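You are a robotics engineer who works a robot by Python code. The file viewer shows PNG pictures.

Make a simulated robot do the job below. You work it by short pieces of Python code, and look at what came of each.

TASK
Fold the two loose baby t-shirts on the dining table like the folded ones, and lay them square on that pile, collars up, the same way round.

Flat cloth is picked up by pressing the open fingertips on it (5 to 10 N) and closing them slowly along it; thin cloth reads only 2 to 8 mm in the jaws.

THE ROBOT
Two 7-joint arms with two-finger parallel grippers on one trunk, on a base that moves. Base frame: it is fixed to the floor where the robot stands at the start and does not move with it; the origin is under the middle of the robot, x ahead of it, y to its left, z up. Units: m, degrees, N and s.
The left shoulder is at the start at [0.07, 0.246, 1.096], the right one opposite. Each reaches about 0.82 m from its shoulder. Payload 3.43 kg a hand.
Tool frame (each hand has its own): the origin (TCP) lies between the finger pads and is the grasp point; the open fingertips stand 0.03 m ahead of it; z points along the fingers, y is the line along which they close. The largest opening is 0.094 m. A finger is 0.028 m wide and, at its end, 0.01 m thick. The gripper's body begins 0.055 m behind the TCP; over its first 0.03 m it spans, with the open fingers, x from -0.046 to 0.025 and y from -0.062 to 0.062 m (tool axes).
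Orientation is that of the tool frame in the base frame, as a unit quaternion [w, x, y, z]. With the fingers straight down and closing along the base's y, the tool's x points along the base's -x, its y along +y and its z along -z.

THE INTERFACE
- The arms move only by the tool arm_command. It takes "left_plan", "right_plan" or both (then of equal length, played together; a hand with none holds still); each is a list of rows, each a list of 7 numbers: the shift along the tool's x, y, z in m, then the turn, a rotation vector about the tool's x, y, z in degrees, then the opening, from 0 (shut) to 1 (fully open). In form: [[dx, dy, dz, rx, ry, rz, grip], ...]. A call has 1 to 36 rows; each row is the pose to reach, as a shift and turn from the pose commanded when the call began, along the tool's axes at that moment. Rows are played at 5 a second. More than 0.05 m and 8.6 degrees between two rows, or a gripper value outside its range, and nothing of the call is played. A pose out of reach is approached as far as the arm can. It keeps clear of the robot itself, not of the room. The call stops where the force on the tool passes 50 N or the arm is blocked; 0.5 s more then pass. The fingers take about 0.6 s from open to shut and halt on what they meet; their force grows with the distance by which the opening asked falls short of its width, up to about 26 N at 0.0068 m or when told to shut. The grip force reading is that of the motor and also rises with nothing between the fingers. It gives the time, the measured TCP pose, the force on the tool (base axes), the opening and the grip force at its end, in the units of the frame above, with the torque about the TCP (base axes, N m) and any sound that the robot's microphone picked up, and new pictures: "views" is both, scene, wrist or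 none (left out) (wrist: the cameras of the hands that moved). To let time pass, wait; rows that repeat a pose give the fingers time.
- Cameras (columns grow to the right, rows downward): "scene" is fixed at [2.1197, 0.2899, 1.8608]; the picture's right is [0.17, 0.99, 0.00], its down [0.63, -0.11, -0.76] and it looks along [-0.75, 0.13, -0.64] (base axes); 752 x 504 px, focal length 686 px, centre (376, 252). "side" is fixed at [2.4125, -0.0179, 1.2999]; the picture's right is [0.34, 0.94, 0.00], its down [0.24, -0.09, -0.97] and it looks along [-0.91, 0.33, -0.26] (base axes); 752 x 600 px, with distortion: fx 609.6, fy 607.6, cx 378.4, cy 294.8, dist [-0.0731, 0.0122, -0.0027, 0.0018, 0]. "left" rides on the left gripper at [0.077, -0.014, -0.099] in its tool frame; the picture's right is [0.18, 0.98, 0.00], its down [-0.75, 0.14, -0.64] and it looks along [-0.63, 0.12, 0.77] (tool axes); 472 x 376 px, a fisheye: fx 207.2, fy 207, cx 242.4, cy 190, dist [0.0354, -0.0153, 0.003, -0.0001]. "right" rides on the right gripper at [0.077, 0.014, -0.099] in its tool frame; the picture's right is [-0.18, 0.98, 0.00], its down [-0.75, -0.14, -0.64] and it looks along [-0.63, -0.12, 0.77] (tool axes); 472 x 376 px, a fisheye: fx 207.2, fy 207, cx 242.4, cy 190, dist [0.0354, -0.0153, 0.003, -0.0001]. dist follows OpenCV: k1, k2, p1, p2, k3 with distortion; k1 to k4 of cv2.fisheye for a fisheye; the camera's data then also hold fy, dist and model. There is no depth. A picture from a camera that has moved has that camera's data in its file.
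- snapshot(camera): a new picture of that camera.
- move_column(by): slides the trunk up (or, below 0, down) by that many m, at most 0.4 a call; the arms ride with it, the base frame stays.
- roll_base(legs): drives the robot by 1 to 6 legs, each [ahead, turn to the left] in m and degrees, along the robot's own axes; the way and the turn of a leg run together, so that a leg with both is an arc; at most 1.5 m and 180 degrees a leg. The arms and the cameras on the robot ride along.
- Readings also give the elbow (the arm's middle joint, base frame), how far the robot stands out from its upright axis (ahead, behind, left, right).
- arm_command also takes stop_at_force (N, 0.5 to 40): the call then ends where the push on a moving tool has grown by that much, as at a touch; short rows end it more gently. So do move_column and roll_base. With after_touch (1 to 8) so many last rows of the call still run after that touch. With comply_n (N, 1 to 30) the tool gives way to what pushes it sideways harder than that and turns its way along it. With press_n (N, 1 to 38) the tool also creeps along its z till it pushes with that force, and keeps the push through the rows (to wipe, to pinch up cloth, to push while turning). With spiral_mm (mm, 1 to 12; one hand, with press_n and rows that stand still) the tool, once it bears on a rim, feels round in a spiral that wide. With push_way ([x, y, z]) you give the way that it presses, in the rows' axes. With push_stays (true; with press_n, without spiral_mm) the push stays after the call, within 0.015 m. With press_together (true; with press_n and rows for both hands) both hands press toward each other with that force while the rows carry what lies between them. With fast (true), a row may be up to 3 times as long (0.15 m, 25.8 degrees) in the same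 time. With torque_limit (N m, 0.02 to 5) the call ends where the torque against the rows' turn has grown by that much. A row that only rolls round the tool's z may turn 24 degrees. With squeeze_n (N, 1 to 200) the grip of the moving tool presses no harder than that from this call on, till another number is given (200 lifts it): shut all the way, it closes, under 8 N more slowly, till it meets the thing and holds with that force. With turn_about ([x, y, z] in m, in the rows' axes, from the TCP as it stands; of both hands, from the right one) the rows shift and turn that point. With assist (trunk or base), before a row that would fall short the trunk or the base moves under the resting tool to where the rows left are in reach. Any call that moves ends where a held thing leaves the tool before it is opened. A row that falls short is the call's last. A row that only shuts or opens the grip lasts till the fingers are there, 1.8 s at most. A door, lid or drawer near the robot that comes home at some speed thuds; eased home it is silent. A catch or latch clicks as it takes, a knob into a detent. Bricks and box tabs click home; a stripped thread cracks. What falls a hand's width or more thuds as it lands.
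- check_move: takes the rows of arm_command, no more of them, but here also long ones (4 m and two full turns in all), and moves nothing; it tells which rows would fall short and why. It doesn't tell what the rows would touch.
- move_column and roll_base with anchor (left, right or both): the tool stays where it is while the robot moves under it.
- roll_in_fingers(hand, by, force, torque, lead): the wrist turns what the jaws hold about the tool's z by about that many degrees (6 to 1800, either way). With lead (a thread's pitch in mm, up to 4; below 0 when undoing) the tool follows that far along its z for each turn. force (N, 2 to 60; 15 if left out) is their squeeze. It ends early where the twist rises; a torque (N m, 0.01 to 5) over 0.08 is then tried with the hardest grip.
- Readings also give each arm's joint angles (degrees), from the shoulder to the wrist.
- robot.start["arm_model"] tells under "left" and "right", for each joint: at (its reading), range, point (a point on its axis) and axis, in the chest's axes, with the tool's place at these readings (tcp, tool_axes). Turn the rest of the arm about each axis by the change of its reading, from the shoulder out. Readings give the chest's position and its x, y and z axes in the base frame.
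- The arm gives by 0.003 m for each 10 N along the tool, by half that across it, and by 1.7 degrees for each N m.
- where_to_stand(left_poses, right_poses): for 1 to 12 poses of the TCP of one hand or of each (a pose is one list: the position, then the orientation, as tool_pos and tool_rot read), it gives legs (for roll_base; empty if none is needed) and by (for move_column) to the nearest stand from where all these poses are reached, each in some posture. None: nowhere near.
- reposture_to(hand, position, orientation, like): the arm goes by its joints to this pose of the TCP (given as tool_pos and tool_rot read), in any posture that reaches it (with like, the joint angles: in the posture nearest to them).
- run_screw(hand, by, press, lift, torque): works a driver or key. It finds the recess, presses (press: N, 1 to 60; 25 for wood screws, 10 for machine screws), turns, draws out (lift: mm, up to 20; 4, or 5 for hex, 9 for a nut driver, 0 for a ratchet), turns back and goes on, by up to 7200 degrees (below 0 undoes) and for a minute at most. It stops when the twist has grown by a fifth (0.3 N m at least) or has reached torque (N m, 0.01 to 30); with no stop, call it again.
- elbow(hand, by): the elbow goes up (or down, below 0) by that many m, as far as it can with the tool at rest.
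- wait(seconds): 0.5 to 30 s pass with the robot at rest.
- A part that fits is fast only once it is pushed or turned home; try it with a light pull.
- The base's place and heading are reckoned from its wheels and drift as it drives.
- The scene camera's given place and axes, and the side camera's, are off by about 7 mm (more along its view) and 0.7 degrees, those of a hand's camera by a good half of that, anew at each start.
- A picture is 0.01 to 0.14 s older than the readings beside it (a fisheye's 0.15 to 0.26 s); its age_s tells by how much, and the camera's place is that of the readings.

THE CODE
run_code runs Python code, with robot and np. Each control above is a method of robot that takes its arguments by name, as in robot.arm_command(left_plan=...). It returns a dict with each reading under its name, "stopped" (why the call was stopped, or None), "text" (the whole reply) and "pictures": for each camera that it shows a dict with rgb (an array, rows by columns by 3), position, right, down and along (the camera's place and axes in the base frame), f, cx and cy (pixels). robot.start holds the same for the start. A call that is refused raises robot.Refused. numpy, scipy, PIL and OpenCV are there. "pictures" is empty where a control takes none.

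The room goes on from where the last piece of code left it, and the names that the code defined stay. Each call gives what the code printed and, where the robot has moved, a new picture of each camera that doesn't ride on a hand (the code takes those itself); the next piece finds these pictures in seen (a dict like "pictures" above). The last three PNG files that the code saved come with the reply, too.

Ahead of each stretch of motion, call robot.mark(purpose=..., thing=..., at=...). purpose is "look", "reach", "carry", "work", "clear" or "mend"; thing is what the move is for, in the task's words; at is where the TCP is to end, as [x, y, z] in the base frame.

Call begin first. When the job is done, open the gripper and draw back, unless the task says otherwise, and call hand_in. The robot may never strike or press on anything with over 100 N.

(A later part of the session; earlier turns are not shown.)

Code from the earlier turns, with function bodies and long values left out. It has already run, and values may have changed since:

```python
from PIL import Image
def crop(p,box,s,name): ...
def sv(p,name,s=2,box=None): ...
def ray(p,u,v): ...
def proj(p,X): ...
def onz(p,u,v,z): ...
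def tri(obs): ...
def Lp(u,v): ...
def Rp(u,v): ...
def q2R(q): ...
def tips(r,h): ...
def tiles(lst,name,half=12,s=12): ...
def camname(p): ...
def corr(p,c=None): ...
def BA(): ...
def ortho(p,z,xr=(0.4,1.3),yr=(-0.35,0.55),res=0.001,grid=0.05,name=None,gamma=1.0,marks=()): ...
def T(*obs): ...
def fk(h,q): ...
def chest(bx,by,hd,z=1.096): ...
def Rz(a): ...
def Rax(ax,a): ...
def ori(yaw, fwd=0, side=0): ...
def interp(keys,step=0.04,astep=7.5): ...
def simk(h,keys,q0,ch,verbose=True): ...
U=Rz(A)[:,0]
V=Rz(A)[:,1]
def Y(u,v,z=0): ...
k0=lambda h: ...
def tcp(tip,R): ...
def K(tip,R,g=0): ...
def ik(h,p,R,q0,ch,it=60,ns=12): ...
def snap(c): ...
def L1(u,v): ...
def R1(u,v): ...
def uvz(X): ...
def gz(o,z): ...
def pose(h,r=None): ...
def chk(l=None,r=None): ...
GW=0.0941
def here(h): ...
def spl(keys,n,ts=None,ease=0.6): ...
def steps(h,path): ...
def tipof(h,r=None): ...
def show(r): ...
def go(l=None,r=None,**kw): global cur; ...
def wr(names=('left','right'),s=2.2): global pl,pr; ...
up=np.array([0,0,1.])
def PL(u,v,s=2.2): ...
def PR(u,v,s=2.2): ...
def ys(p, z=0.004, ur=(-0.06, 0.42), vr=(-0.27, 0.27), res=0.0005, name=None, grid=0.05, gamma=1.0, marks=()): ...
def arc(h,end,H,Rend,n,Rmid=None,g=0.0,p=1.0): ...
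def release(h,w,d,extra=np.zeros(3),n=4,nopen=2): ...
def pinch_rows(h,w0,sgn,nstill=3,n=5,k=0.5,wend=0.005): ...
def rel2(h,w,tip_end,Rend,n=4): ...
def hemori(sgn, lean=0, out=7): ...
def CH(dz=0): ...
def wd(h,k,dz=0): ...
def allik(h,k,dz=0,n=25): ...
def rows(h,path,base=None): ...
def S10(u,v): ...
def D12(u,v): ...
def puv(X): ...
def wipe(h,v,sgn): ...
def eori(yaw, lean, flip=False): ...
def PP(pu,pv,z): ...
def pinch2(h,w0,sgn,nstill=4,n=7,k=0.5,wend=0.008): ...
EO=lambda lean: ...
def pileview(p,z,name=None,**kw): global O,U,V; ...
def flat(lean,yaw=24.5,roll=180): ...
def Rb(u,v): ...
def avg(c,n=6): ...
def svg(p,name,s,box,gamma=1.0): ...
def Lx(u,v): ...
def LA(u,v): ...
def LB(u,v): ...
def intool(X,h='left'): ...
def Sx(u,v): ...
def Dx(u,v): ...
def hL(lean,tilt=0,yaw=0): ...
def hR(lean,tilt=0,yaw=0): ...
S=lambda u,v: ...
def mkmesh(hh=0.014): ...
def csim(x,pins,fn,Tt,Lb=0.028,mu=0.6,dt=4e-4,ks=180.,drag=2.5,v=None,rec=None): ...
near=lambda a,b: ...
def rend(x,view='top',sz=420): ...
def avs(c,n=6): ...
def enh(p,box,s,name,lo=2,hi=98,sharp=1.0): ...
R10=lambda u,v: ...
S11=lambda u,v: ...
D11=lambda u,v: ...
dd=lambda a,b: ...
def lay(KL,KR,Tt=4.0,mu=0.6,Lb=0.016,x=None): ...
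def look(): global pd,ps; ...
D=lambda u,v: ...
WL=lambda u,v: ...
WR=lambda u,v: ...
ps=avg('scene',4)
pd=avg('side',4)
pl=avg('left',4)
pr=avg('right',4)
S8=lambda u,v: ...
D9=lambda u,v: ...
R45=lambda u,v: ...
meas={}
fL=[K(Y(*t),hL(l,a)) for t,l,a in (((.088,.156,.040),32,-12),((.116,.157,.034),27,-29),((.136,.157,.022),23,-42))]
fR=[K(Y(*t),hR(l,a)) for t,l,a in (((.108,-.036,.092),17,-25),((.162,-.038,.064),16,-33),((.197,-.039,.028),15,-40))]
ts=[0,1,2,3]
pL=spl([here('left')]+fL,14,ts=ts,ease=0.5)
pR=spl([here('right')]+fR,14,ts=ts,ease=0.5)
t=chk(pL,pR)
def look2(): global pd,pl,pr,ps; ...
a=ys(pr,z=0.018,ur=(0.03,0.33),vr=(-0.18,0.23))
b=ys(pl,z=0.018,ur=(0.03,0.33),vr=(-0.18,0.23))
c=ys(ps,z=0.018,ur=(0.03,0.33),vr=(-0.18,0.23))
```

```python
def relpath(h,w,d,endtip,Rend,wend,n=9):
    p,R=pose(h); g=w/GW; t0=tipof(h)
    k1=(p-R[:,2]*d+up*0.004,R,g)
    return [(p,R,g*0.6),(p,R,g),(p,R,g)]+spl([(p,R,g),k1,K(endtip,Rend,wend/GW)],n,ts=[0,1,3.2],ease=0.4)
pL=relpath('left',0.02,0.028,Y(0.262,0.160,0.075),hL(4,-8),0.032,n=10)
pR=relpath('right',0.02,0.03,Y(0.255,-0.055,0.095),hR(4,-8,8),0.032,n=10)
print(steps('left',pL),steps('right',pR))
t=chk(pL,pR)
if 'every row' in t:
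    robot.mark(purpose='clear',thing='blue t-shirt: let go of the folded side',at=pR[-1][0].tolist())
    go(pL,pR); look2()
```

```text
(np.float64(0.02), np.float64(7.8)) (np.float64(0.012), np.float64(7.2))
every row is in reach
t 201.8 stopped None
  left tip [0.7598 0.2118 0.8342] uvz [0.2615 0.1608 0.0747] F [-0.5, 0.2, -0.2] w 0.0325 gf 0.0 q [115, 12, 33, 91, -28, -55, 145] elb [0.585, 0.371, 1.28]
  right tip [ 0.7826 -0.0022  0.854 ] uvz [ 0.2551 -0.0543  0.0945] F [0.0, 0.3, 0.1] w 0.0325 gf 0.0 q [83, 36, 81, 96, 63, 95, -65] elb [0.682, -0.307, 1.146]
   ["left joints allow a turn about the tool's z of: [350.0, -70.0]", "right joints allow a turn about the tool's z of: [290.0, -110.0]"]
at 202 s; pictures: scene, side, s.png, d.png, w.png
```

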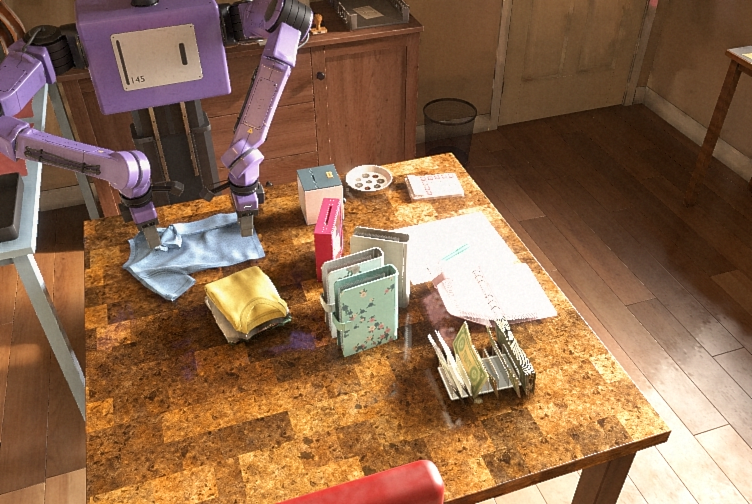

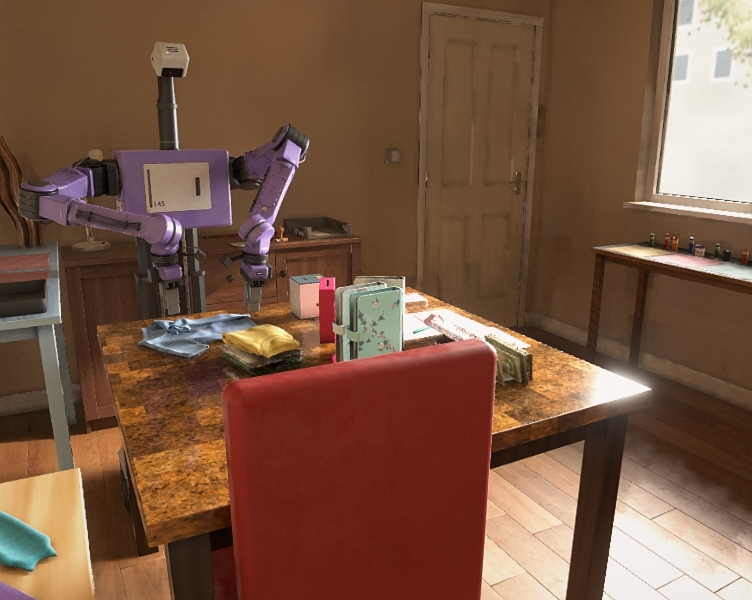

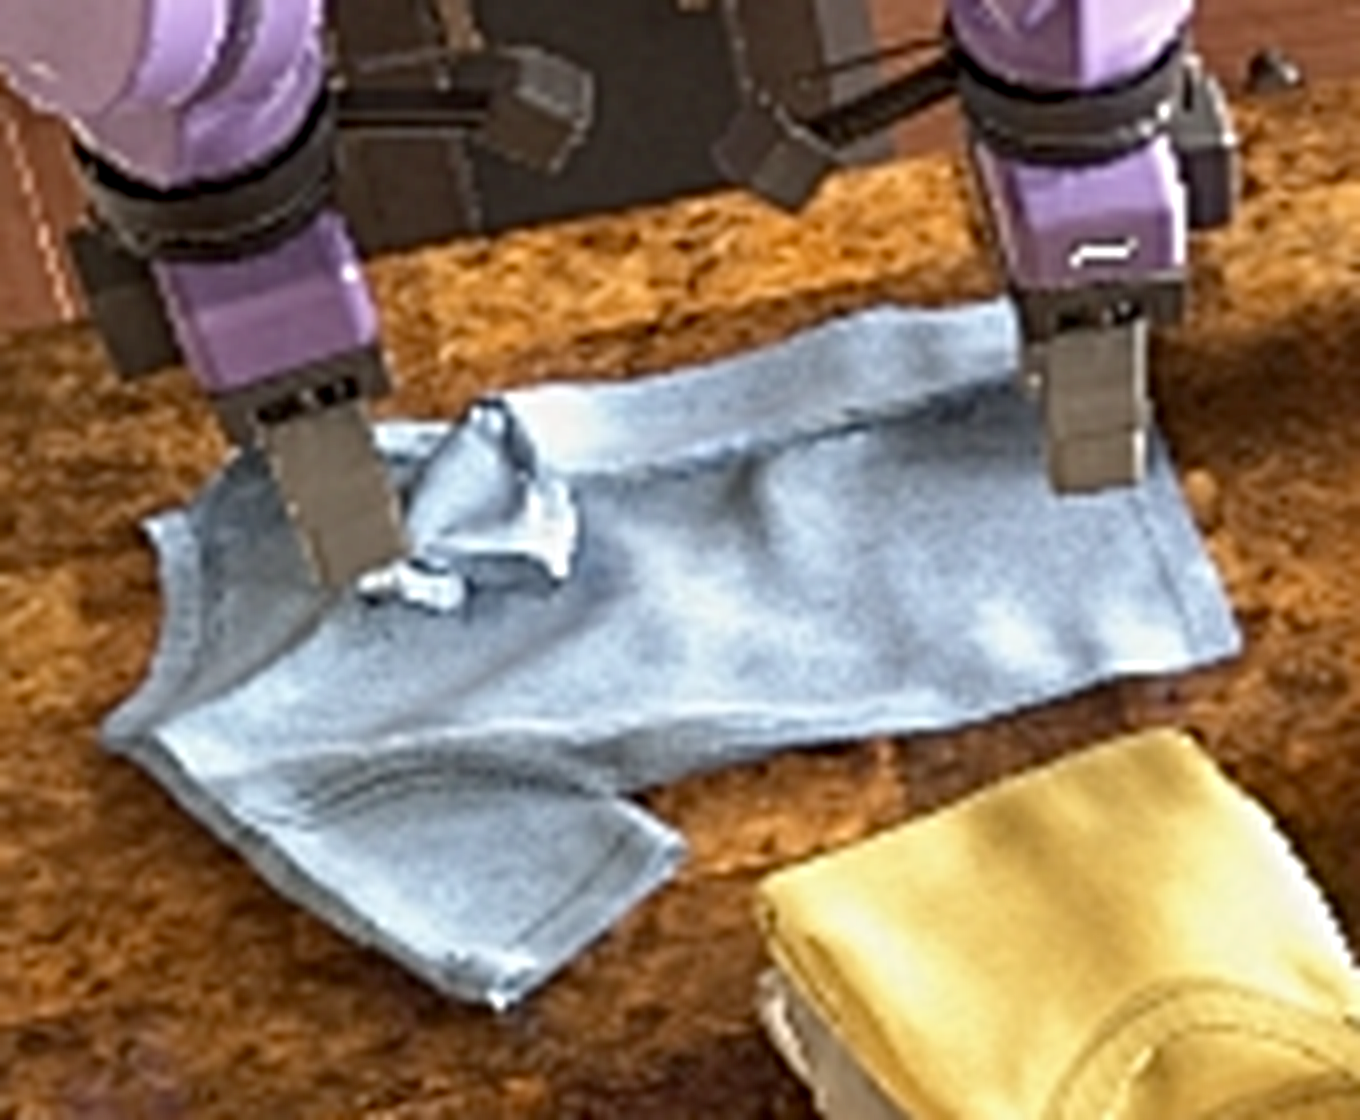

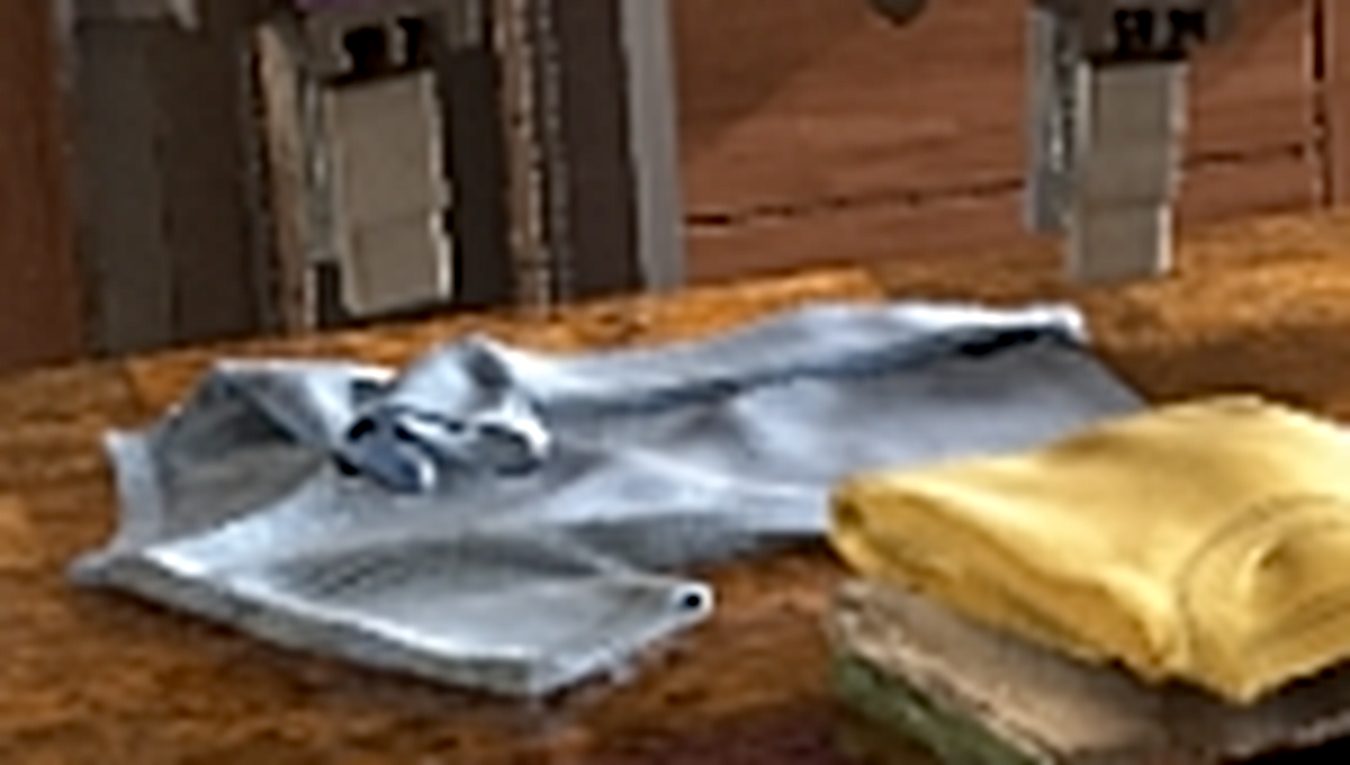

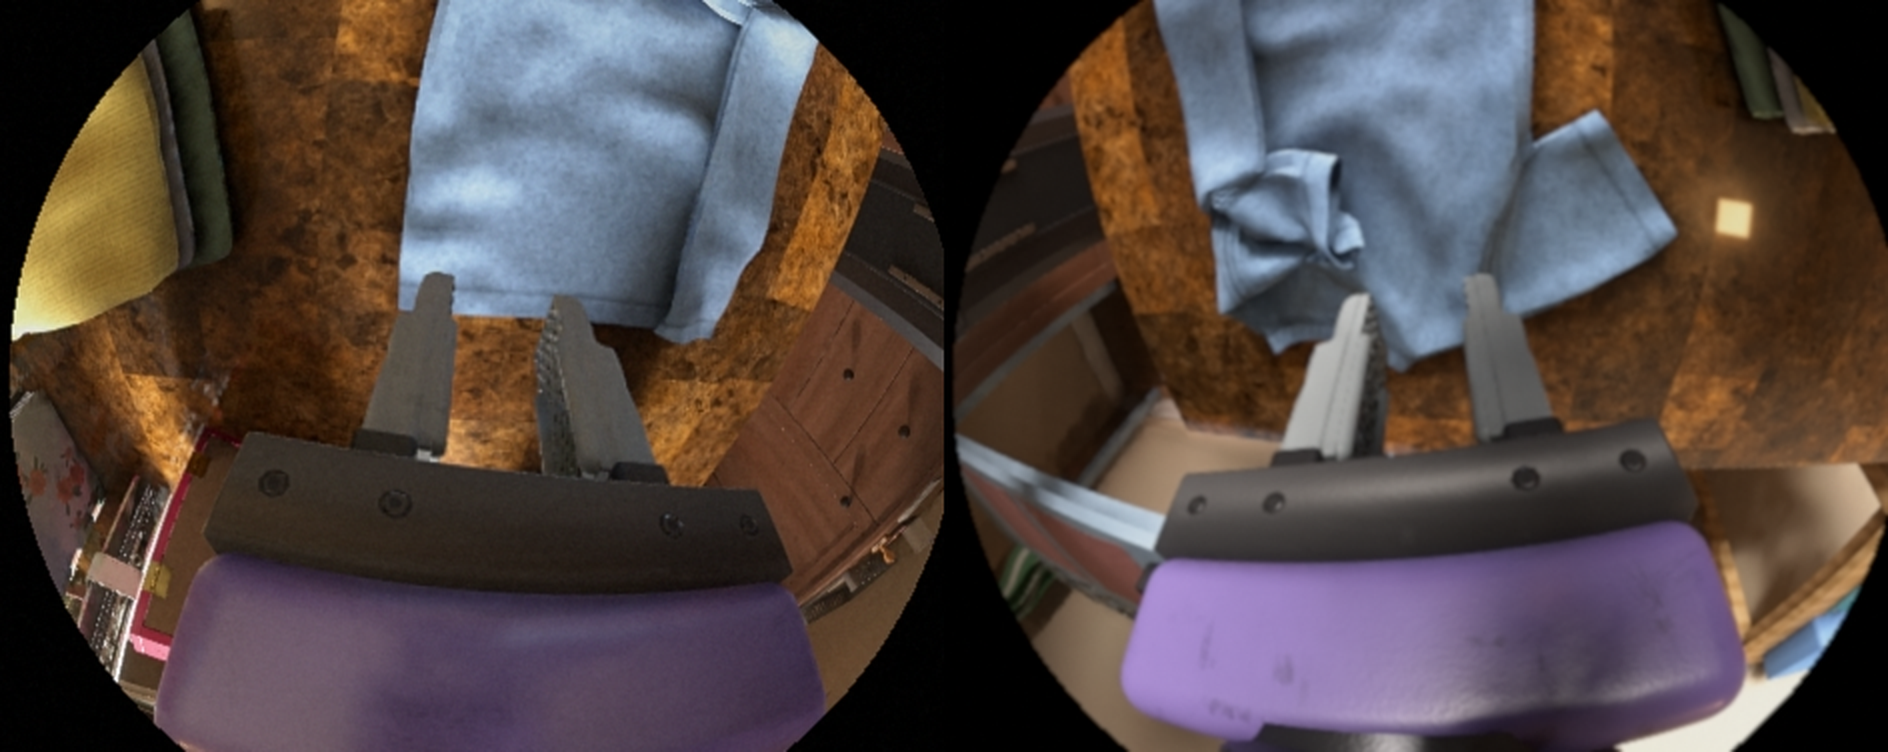

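```python
a=ys(pr,z=0.012,ur=(0.05,0.40),vr=(-0.18,0.12),res=0.0004); b=ys(pl,z=0.008,ur=(0.05,0.40),vr=(-0.05,0.23),res=0.0004)
Image.fromarray(np.hstack([b,a])).save('m.png')
enh(pr,(110,55,260,200),7,'r.png',sharp=0.7,lo=1,hi=99.5);
S8=lambda u,v:(ps,110+u/8,175+v/8); D9=lambda u,v:(pd,130+u/9,280+v/9)
for n,o in {'collarA':(S8(143,523),D9(104,435),WR(1275,353)),'collarB':(S8(102,738),D9(68,573),WR(1400,372)),'peak':(S8(490,403),D9(478,340),WR(1212,200)),'foldsh':(S8(238,450),D9(215,365),WR(1220,312)),'cuffAbot':(S8(565,572),D9(548,440),WR(1338,157)),'cuffAtop':(S8(455,605),D9(432,478),WR(1362,243)),'hemAfold':(D9(1075,312),WL(712,340)),'seamhem':(D9(1060,325),WL(657,330))}.items():
    r=T(*o); meas[n]=uvz(r[0]); print(n,meas[n],r[1])
```

```text
collarA [ 0.1332 -0.1232  0.0203] [0.0007, 0.0002, 0.0006]
collarB [ 0.2166 -0.1447  0.0044] [0.0011, 0.0008, 0.0004]
peak [ 0.1294 -0.0098  0.0365] [0.0025, 0.004, 0.0017]
foldsh [ 0.1084 -0.0874  0.0289] [0.0057, 0.0031, 0.003]
cuffAbot [0.1997 0.0008 0.0199] [0.0005, 0.0003, 0.0006]
cuffAtop [ 0.2085 -0.0388  0.02  ] [0.0059, 0.0048, 0.0085]
hemAfold [7.460e-02 1.987e-01 1.000e-04] [0.0061, 0.0061]
seamhem [0.1427 0.1814 0.0183] [0.0007, 0.0007]
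at 202 s; pictures: m.png, r.png
```

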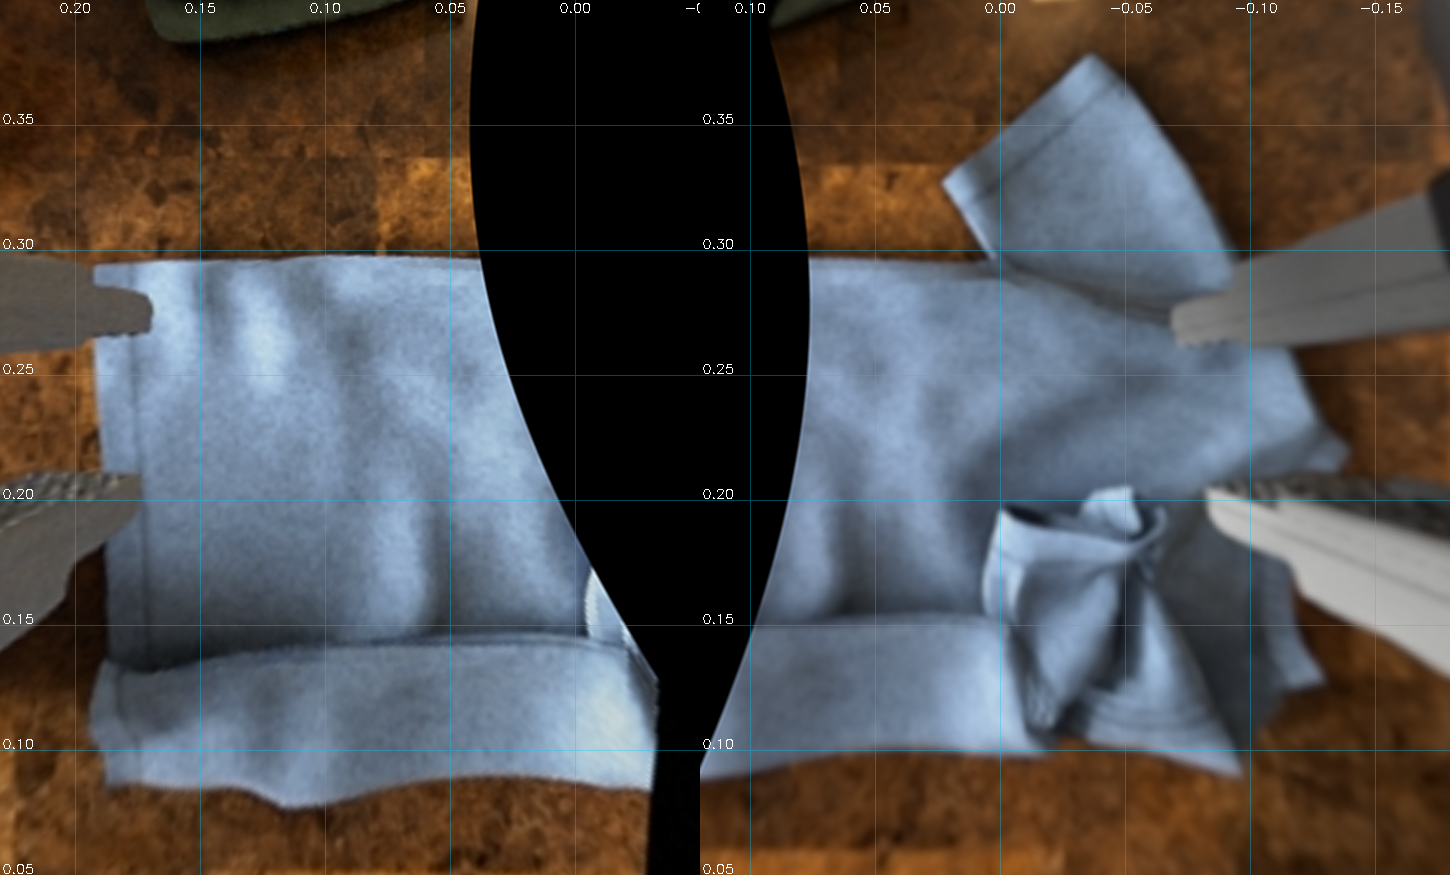

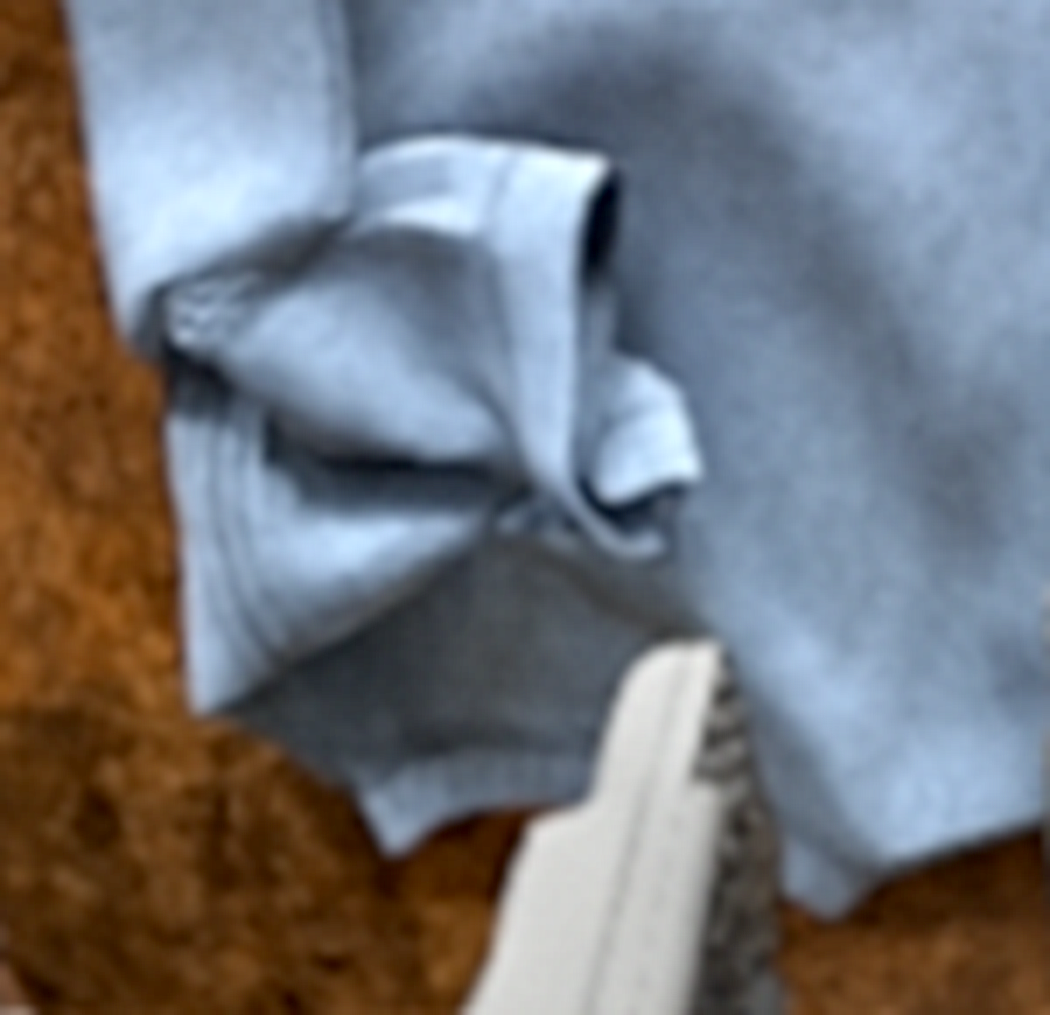

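```python
g=0.032/GW; Rs=hR(5,0,0)
pR=spl([here('right'),K(Y(0.165,-0.085,0.062),hR(5,-2,2),g),K(Y(0.139,-0.088,0.03),Rs,g),K(Y(0.138,-0.088,0.011),Rs,g)],10,ease=0.5)
print(steps('right',pR))
t=chk(None,pR+[K(Y(0.132,-0.112,0.005),Rs,g)])
if 'every row' in t:
    robot.mark(purpose='reach',thing='blue t-shirt: near shoulder',at=pR[-1][0].tolist())
    go(None,pR)
    p,R=pose('right'); dv=-0.006*U-0.022*V
    robot.mark(purpose='work',thing='blue t-shirt: smooth the shoulder outward',at=(p+dv).tolist())
    go(None,[(p,R,g)]*4+[(p+dv*s,R,g) for s in (0.12,0.35,0.62,0.87,1.0)],press_n=4); look2()
```

```text
(np.float64(0.023), np.float64(2.0))
every row is in reach
t 204.3 stopped None
  left tip [0.7598 0.2117 0.8342] uvz [0.2615 0.1607 0.0747] F [-0.5, -0.3, -0.1] w 0.0325 gf 0.1 q [115, 12, 33, 91, -28, -55, 145] elb [0.585, 0.371, 1.28]
  right tip [ 0.672  -0.0523  0.7702] uvz [ 0.1387 -0.0889  0.0107] F [0.3, 0.0, 0.9] w 0.0325 gf 0.1 q [69, 53, 76, 123, 40, 80, -35] elb [0.629, -0.382, 1.104]
   ["right joints allow a turn about the tool's z of: [260.0, -360.0]"]
t 206.7 stopped None
  left tip [0.7595 0.2117 0.8343] uvz [0.2612 0.1607 0.0748] F [-0.3, -0.1, 0.1] w 0.0325 gf 0.0 q [115, 12, 33, 91, -28, -55, 145] elb [0.585, 0.371, 1.28]
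  right tip [ 0.6686 -0.0737  0.7636] uvz [ 0.1324 -0.1097  0.0041] F [0.4, 0.9, 2.1] w 0.0322 gf 0.2 q [69, 57, 75, 124, 39, 78, -36] elb [0.616, -0.398, 1.108]
   ["right joints allow a turn about the tool's z of: [250.0, -350.0]"]
at 207 s; pictures: scene, side, s.png, d.png, w.png
```

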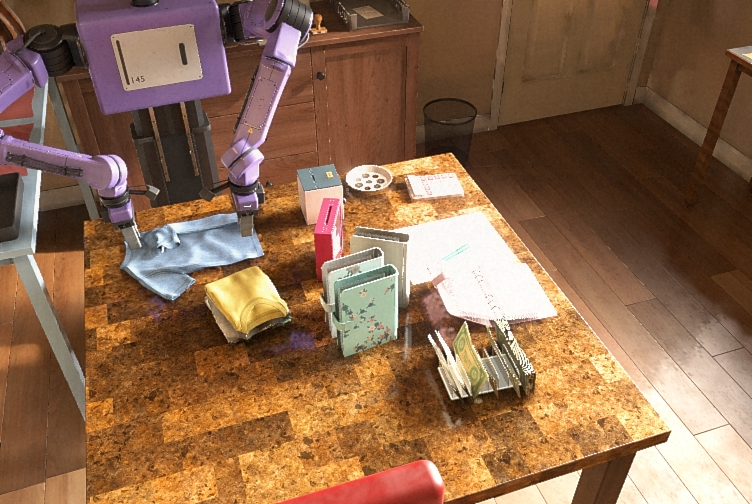

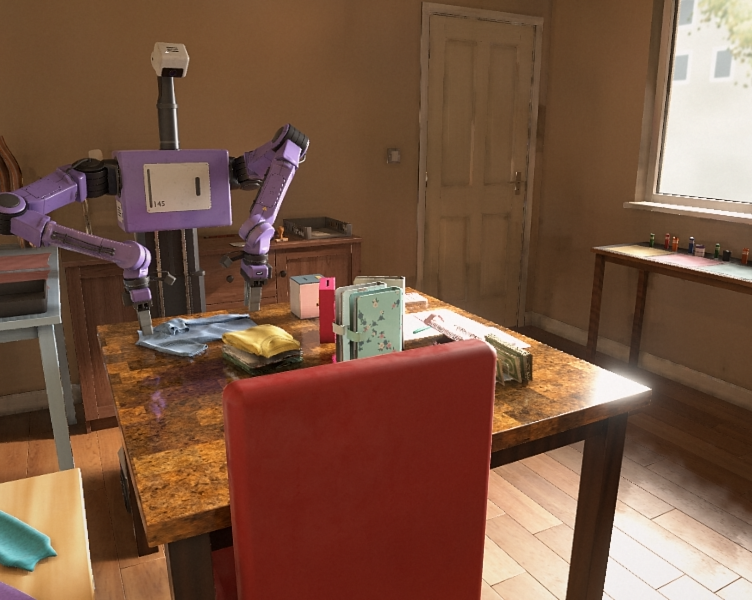

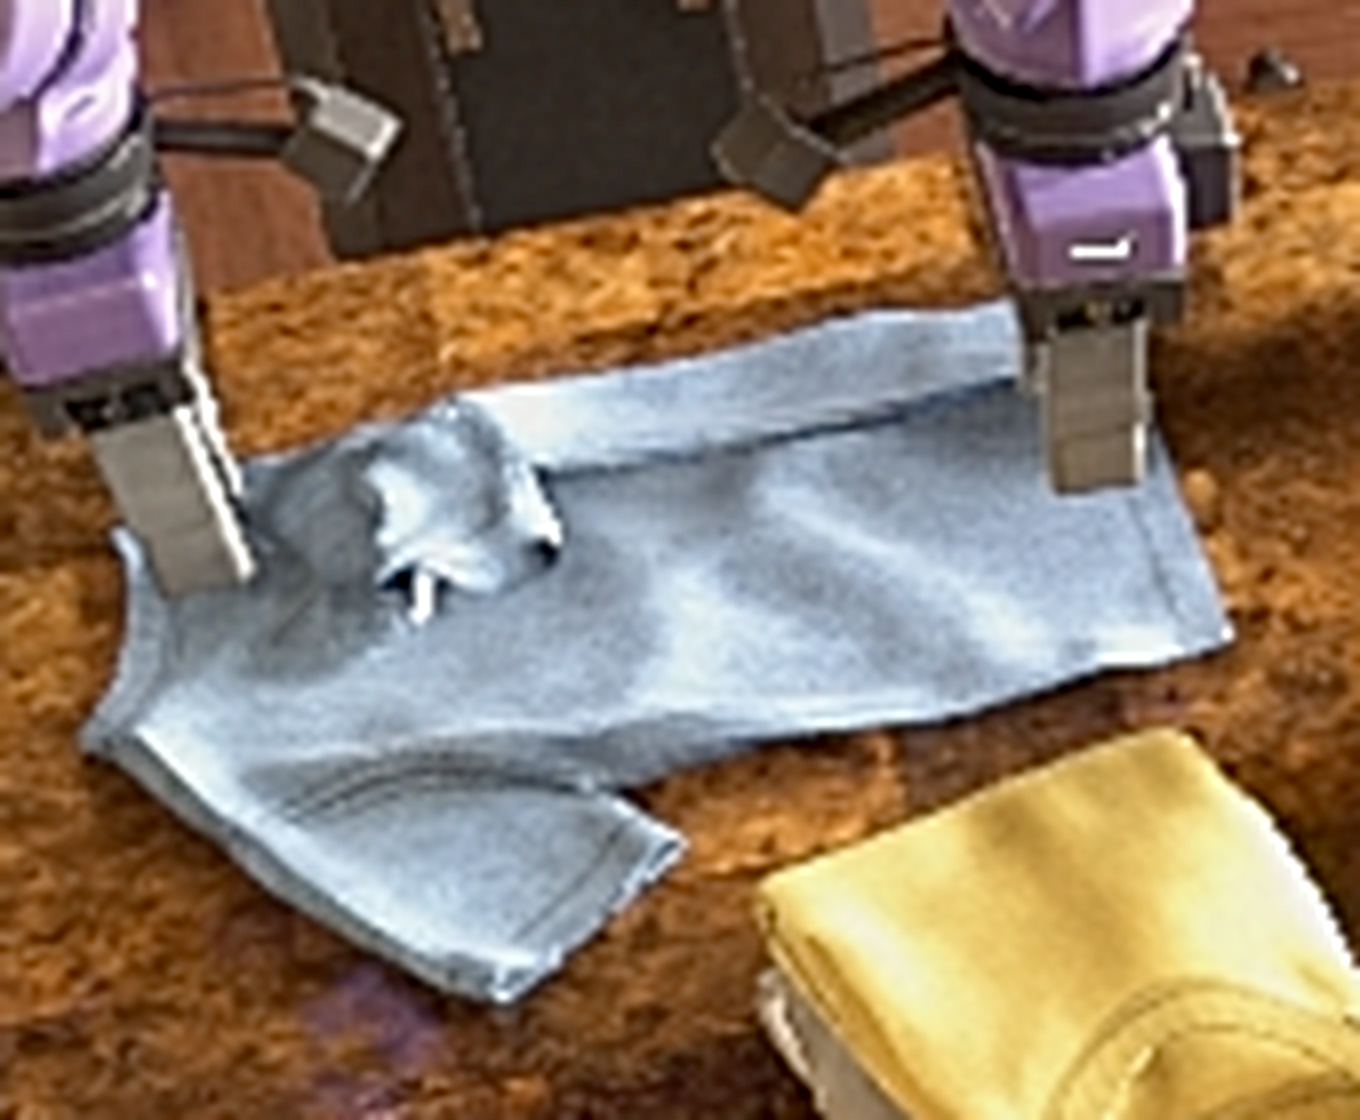

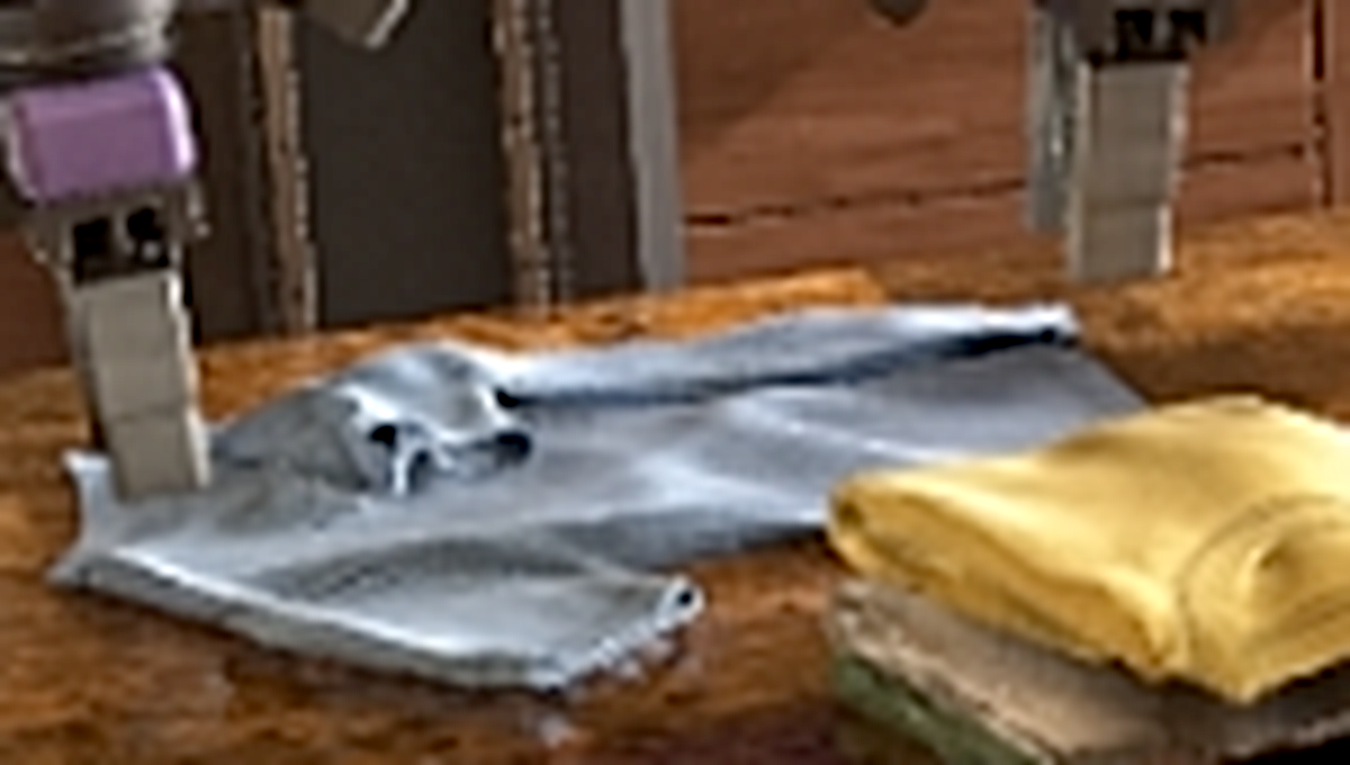

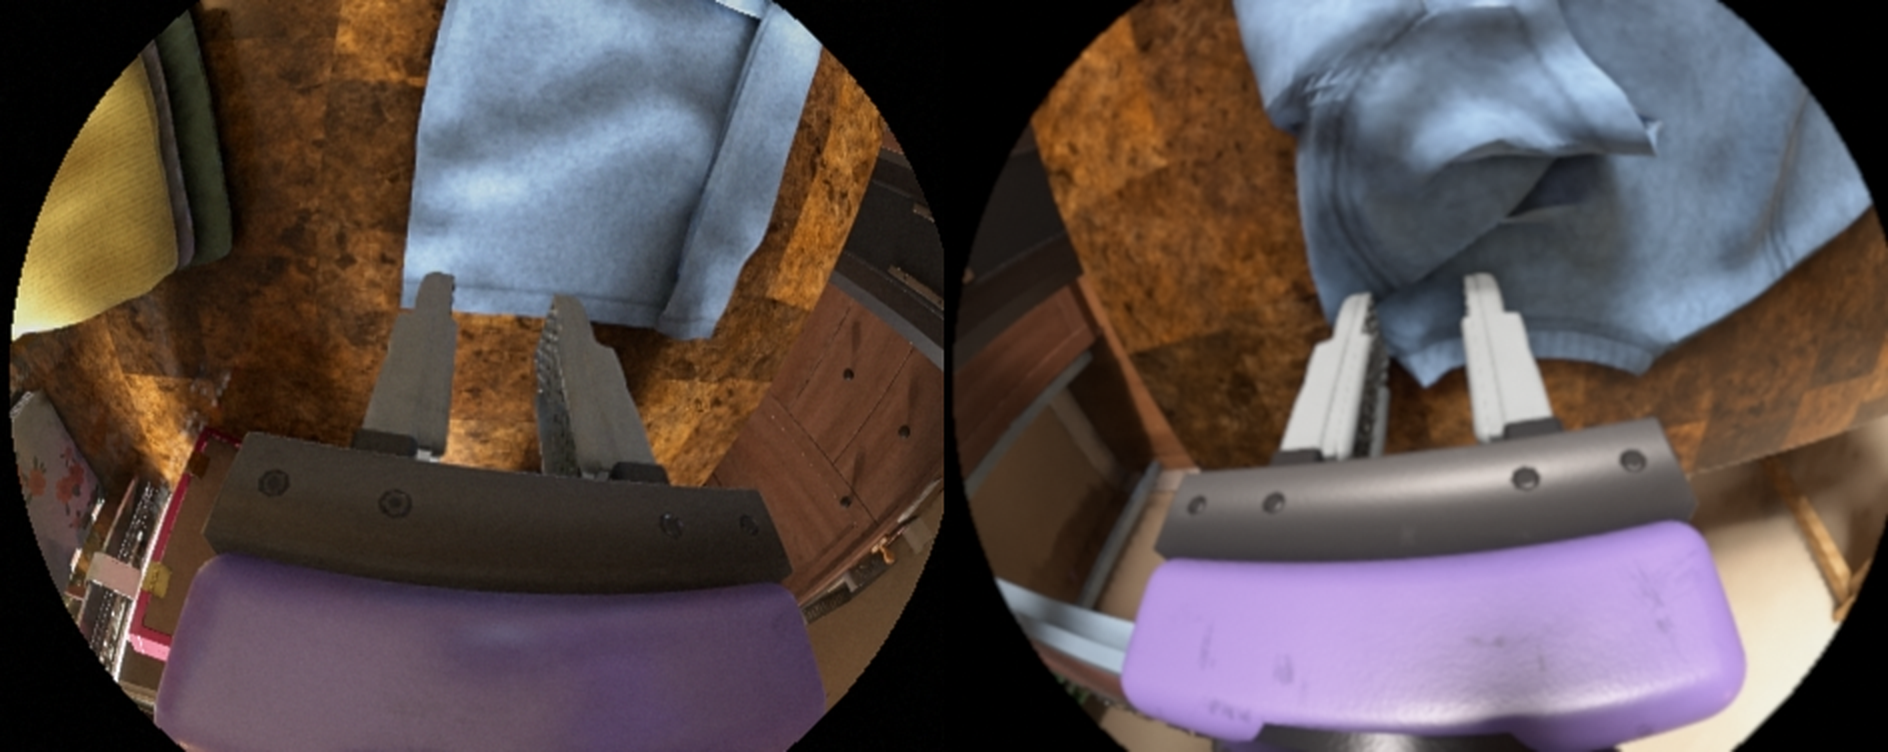

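```python
for n,o in {'collarA':(S8(116,533),D9(66,458),WR(1425,387)),'collarB':(S8(80,742),D9(48,578),WR(1640,374)),'cuffBtop':(S8(505,1000),D9(545,687)),'cuffBbot':(S8(688,845),D9(703,597)),'pitB':(S8(610,790),D9(620,572)),'hemB':(S8(1230,640),WL(402,305))}.items():
    r=T(*o); meas[n]=uvz(r[0]); print(n,meas[n],r[1])
a=ys(ps,z=0.005,ur=(0.05,0.40),vr=(-0.18,0.12),res=0.0004); b=ys(pl,z=0.006,ur=(0.05,0.40),vr=(-0.05,0.23),res=0.0004)
Image.fromarray(np.hstack([b,a])).save('m.png')
```

```text
collarA [ 0.126  -0.1337  0.0127] [0.0013, 0.001, 0.0007]
collarB [ 0.2179 -0.1501  0.0043] [0.0014, 0.0014, 0.0016]
cuffBtop [ 0.3747 -0.0368  0.0032] [0.001, 0.001]
cuffBbot [0.3237 0.0208 0.0042] [0.0007, 0.0007]
pitB [0.2932 0.0023 0.0056] [0.0003, 0.0003]
hemB [0.2915 0.1916 0.0101] [0.0026, 0.0026]
at 207 s; pictures: m.png
```

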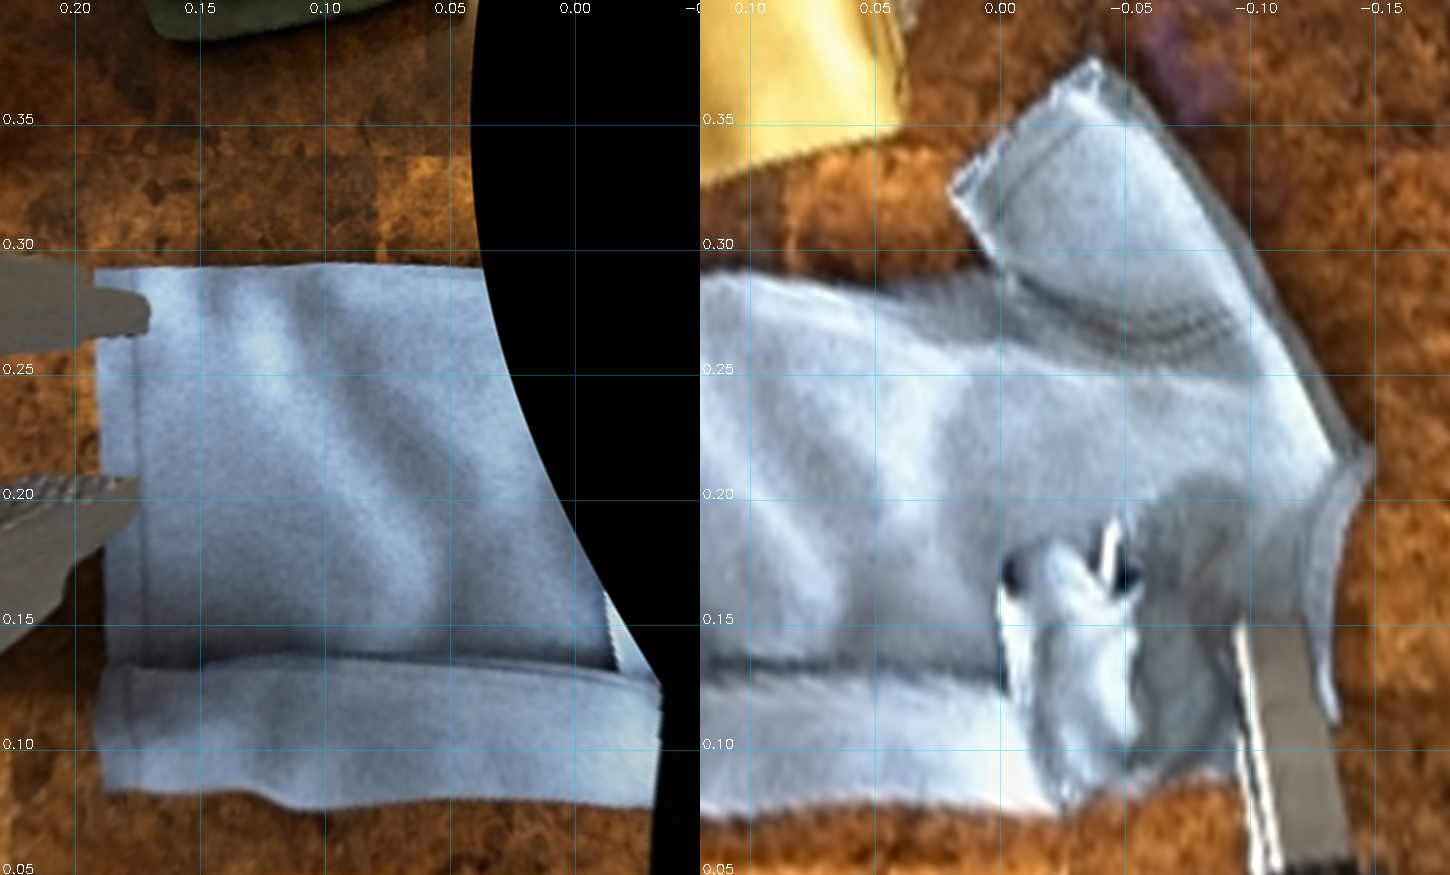

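```python
p,R=pose('right'); dv=-0.014*V+0.001*U
robot.mark(purpose='work',thing='blue t-shirt: smooth the shoulder outward',at=(p+dv).tolist())
go(None,[(p+dv*s,R,g) for s in (0.0,0.15,0.45,0.8,1.0)],press_n=4); look2()
```

```text
t 208.3 stopped None
  left tip [0.7594 0.2117 0.8343] uvz [0.2611 0.1607 0.0748] F [-0.4, 0.0, -0.2] w 0.0325 gf 0.1 q [115, 12, 33, 91, -28, -55, 145] elb [0.585, 0.371, 1.28]
  right tip [ 0.6711 -0.0874  0.7632] uvz [ 0.133  -0.1236  0.0037] F [-0.3, 1.4, 4.1] w 0.0325 gf 0.1 q [69, 60, 74, 125, 40, 77, -38] elb [0.608, -0.408, 1.113]
   ["right joints allow a turn about the tool's z of: [250.0, -350.0]"]
at 208 s; pictures: scene, side, s.png, d.png, w.png
```

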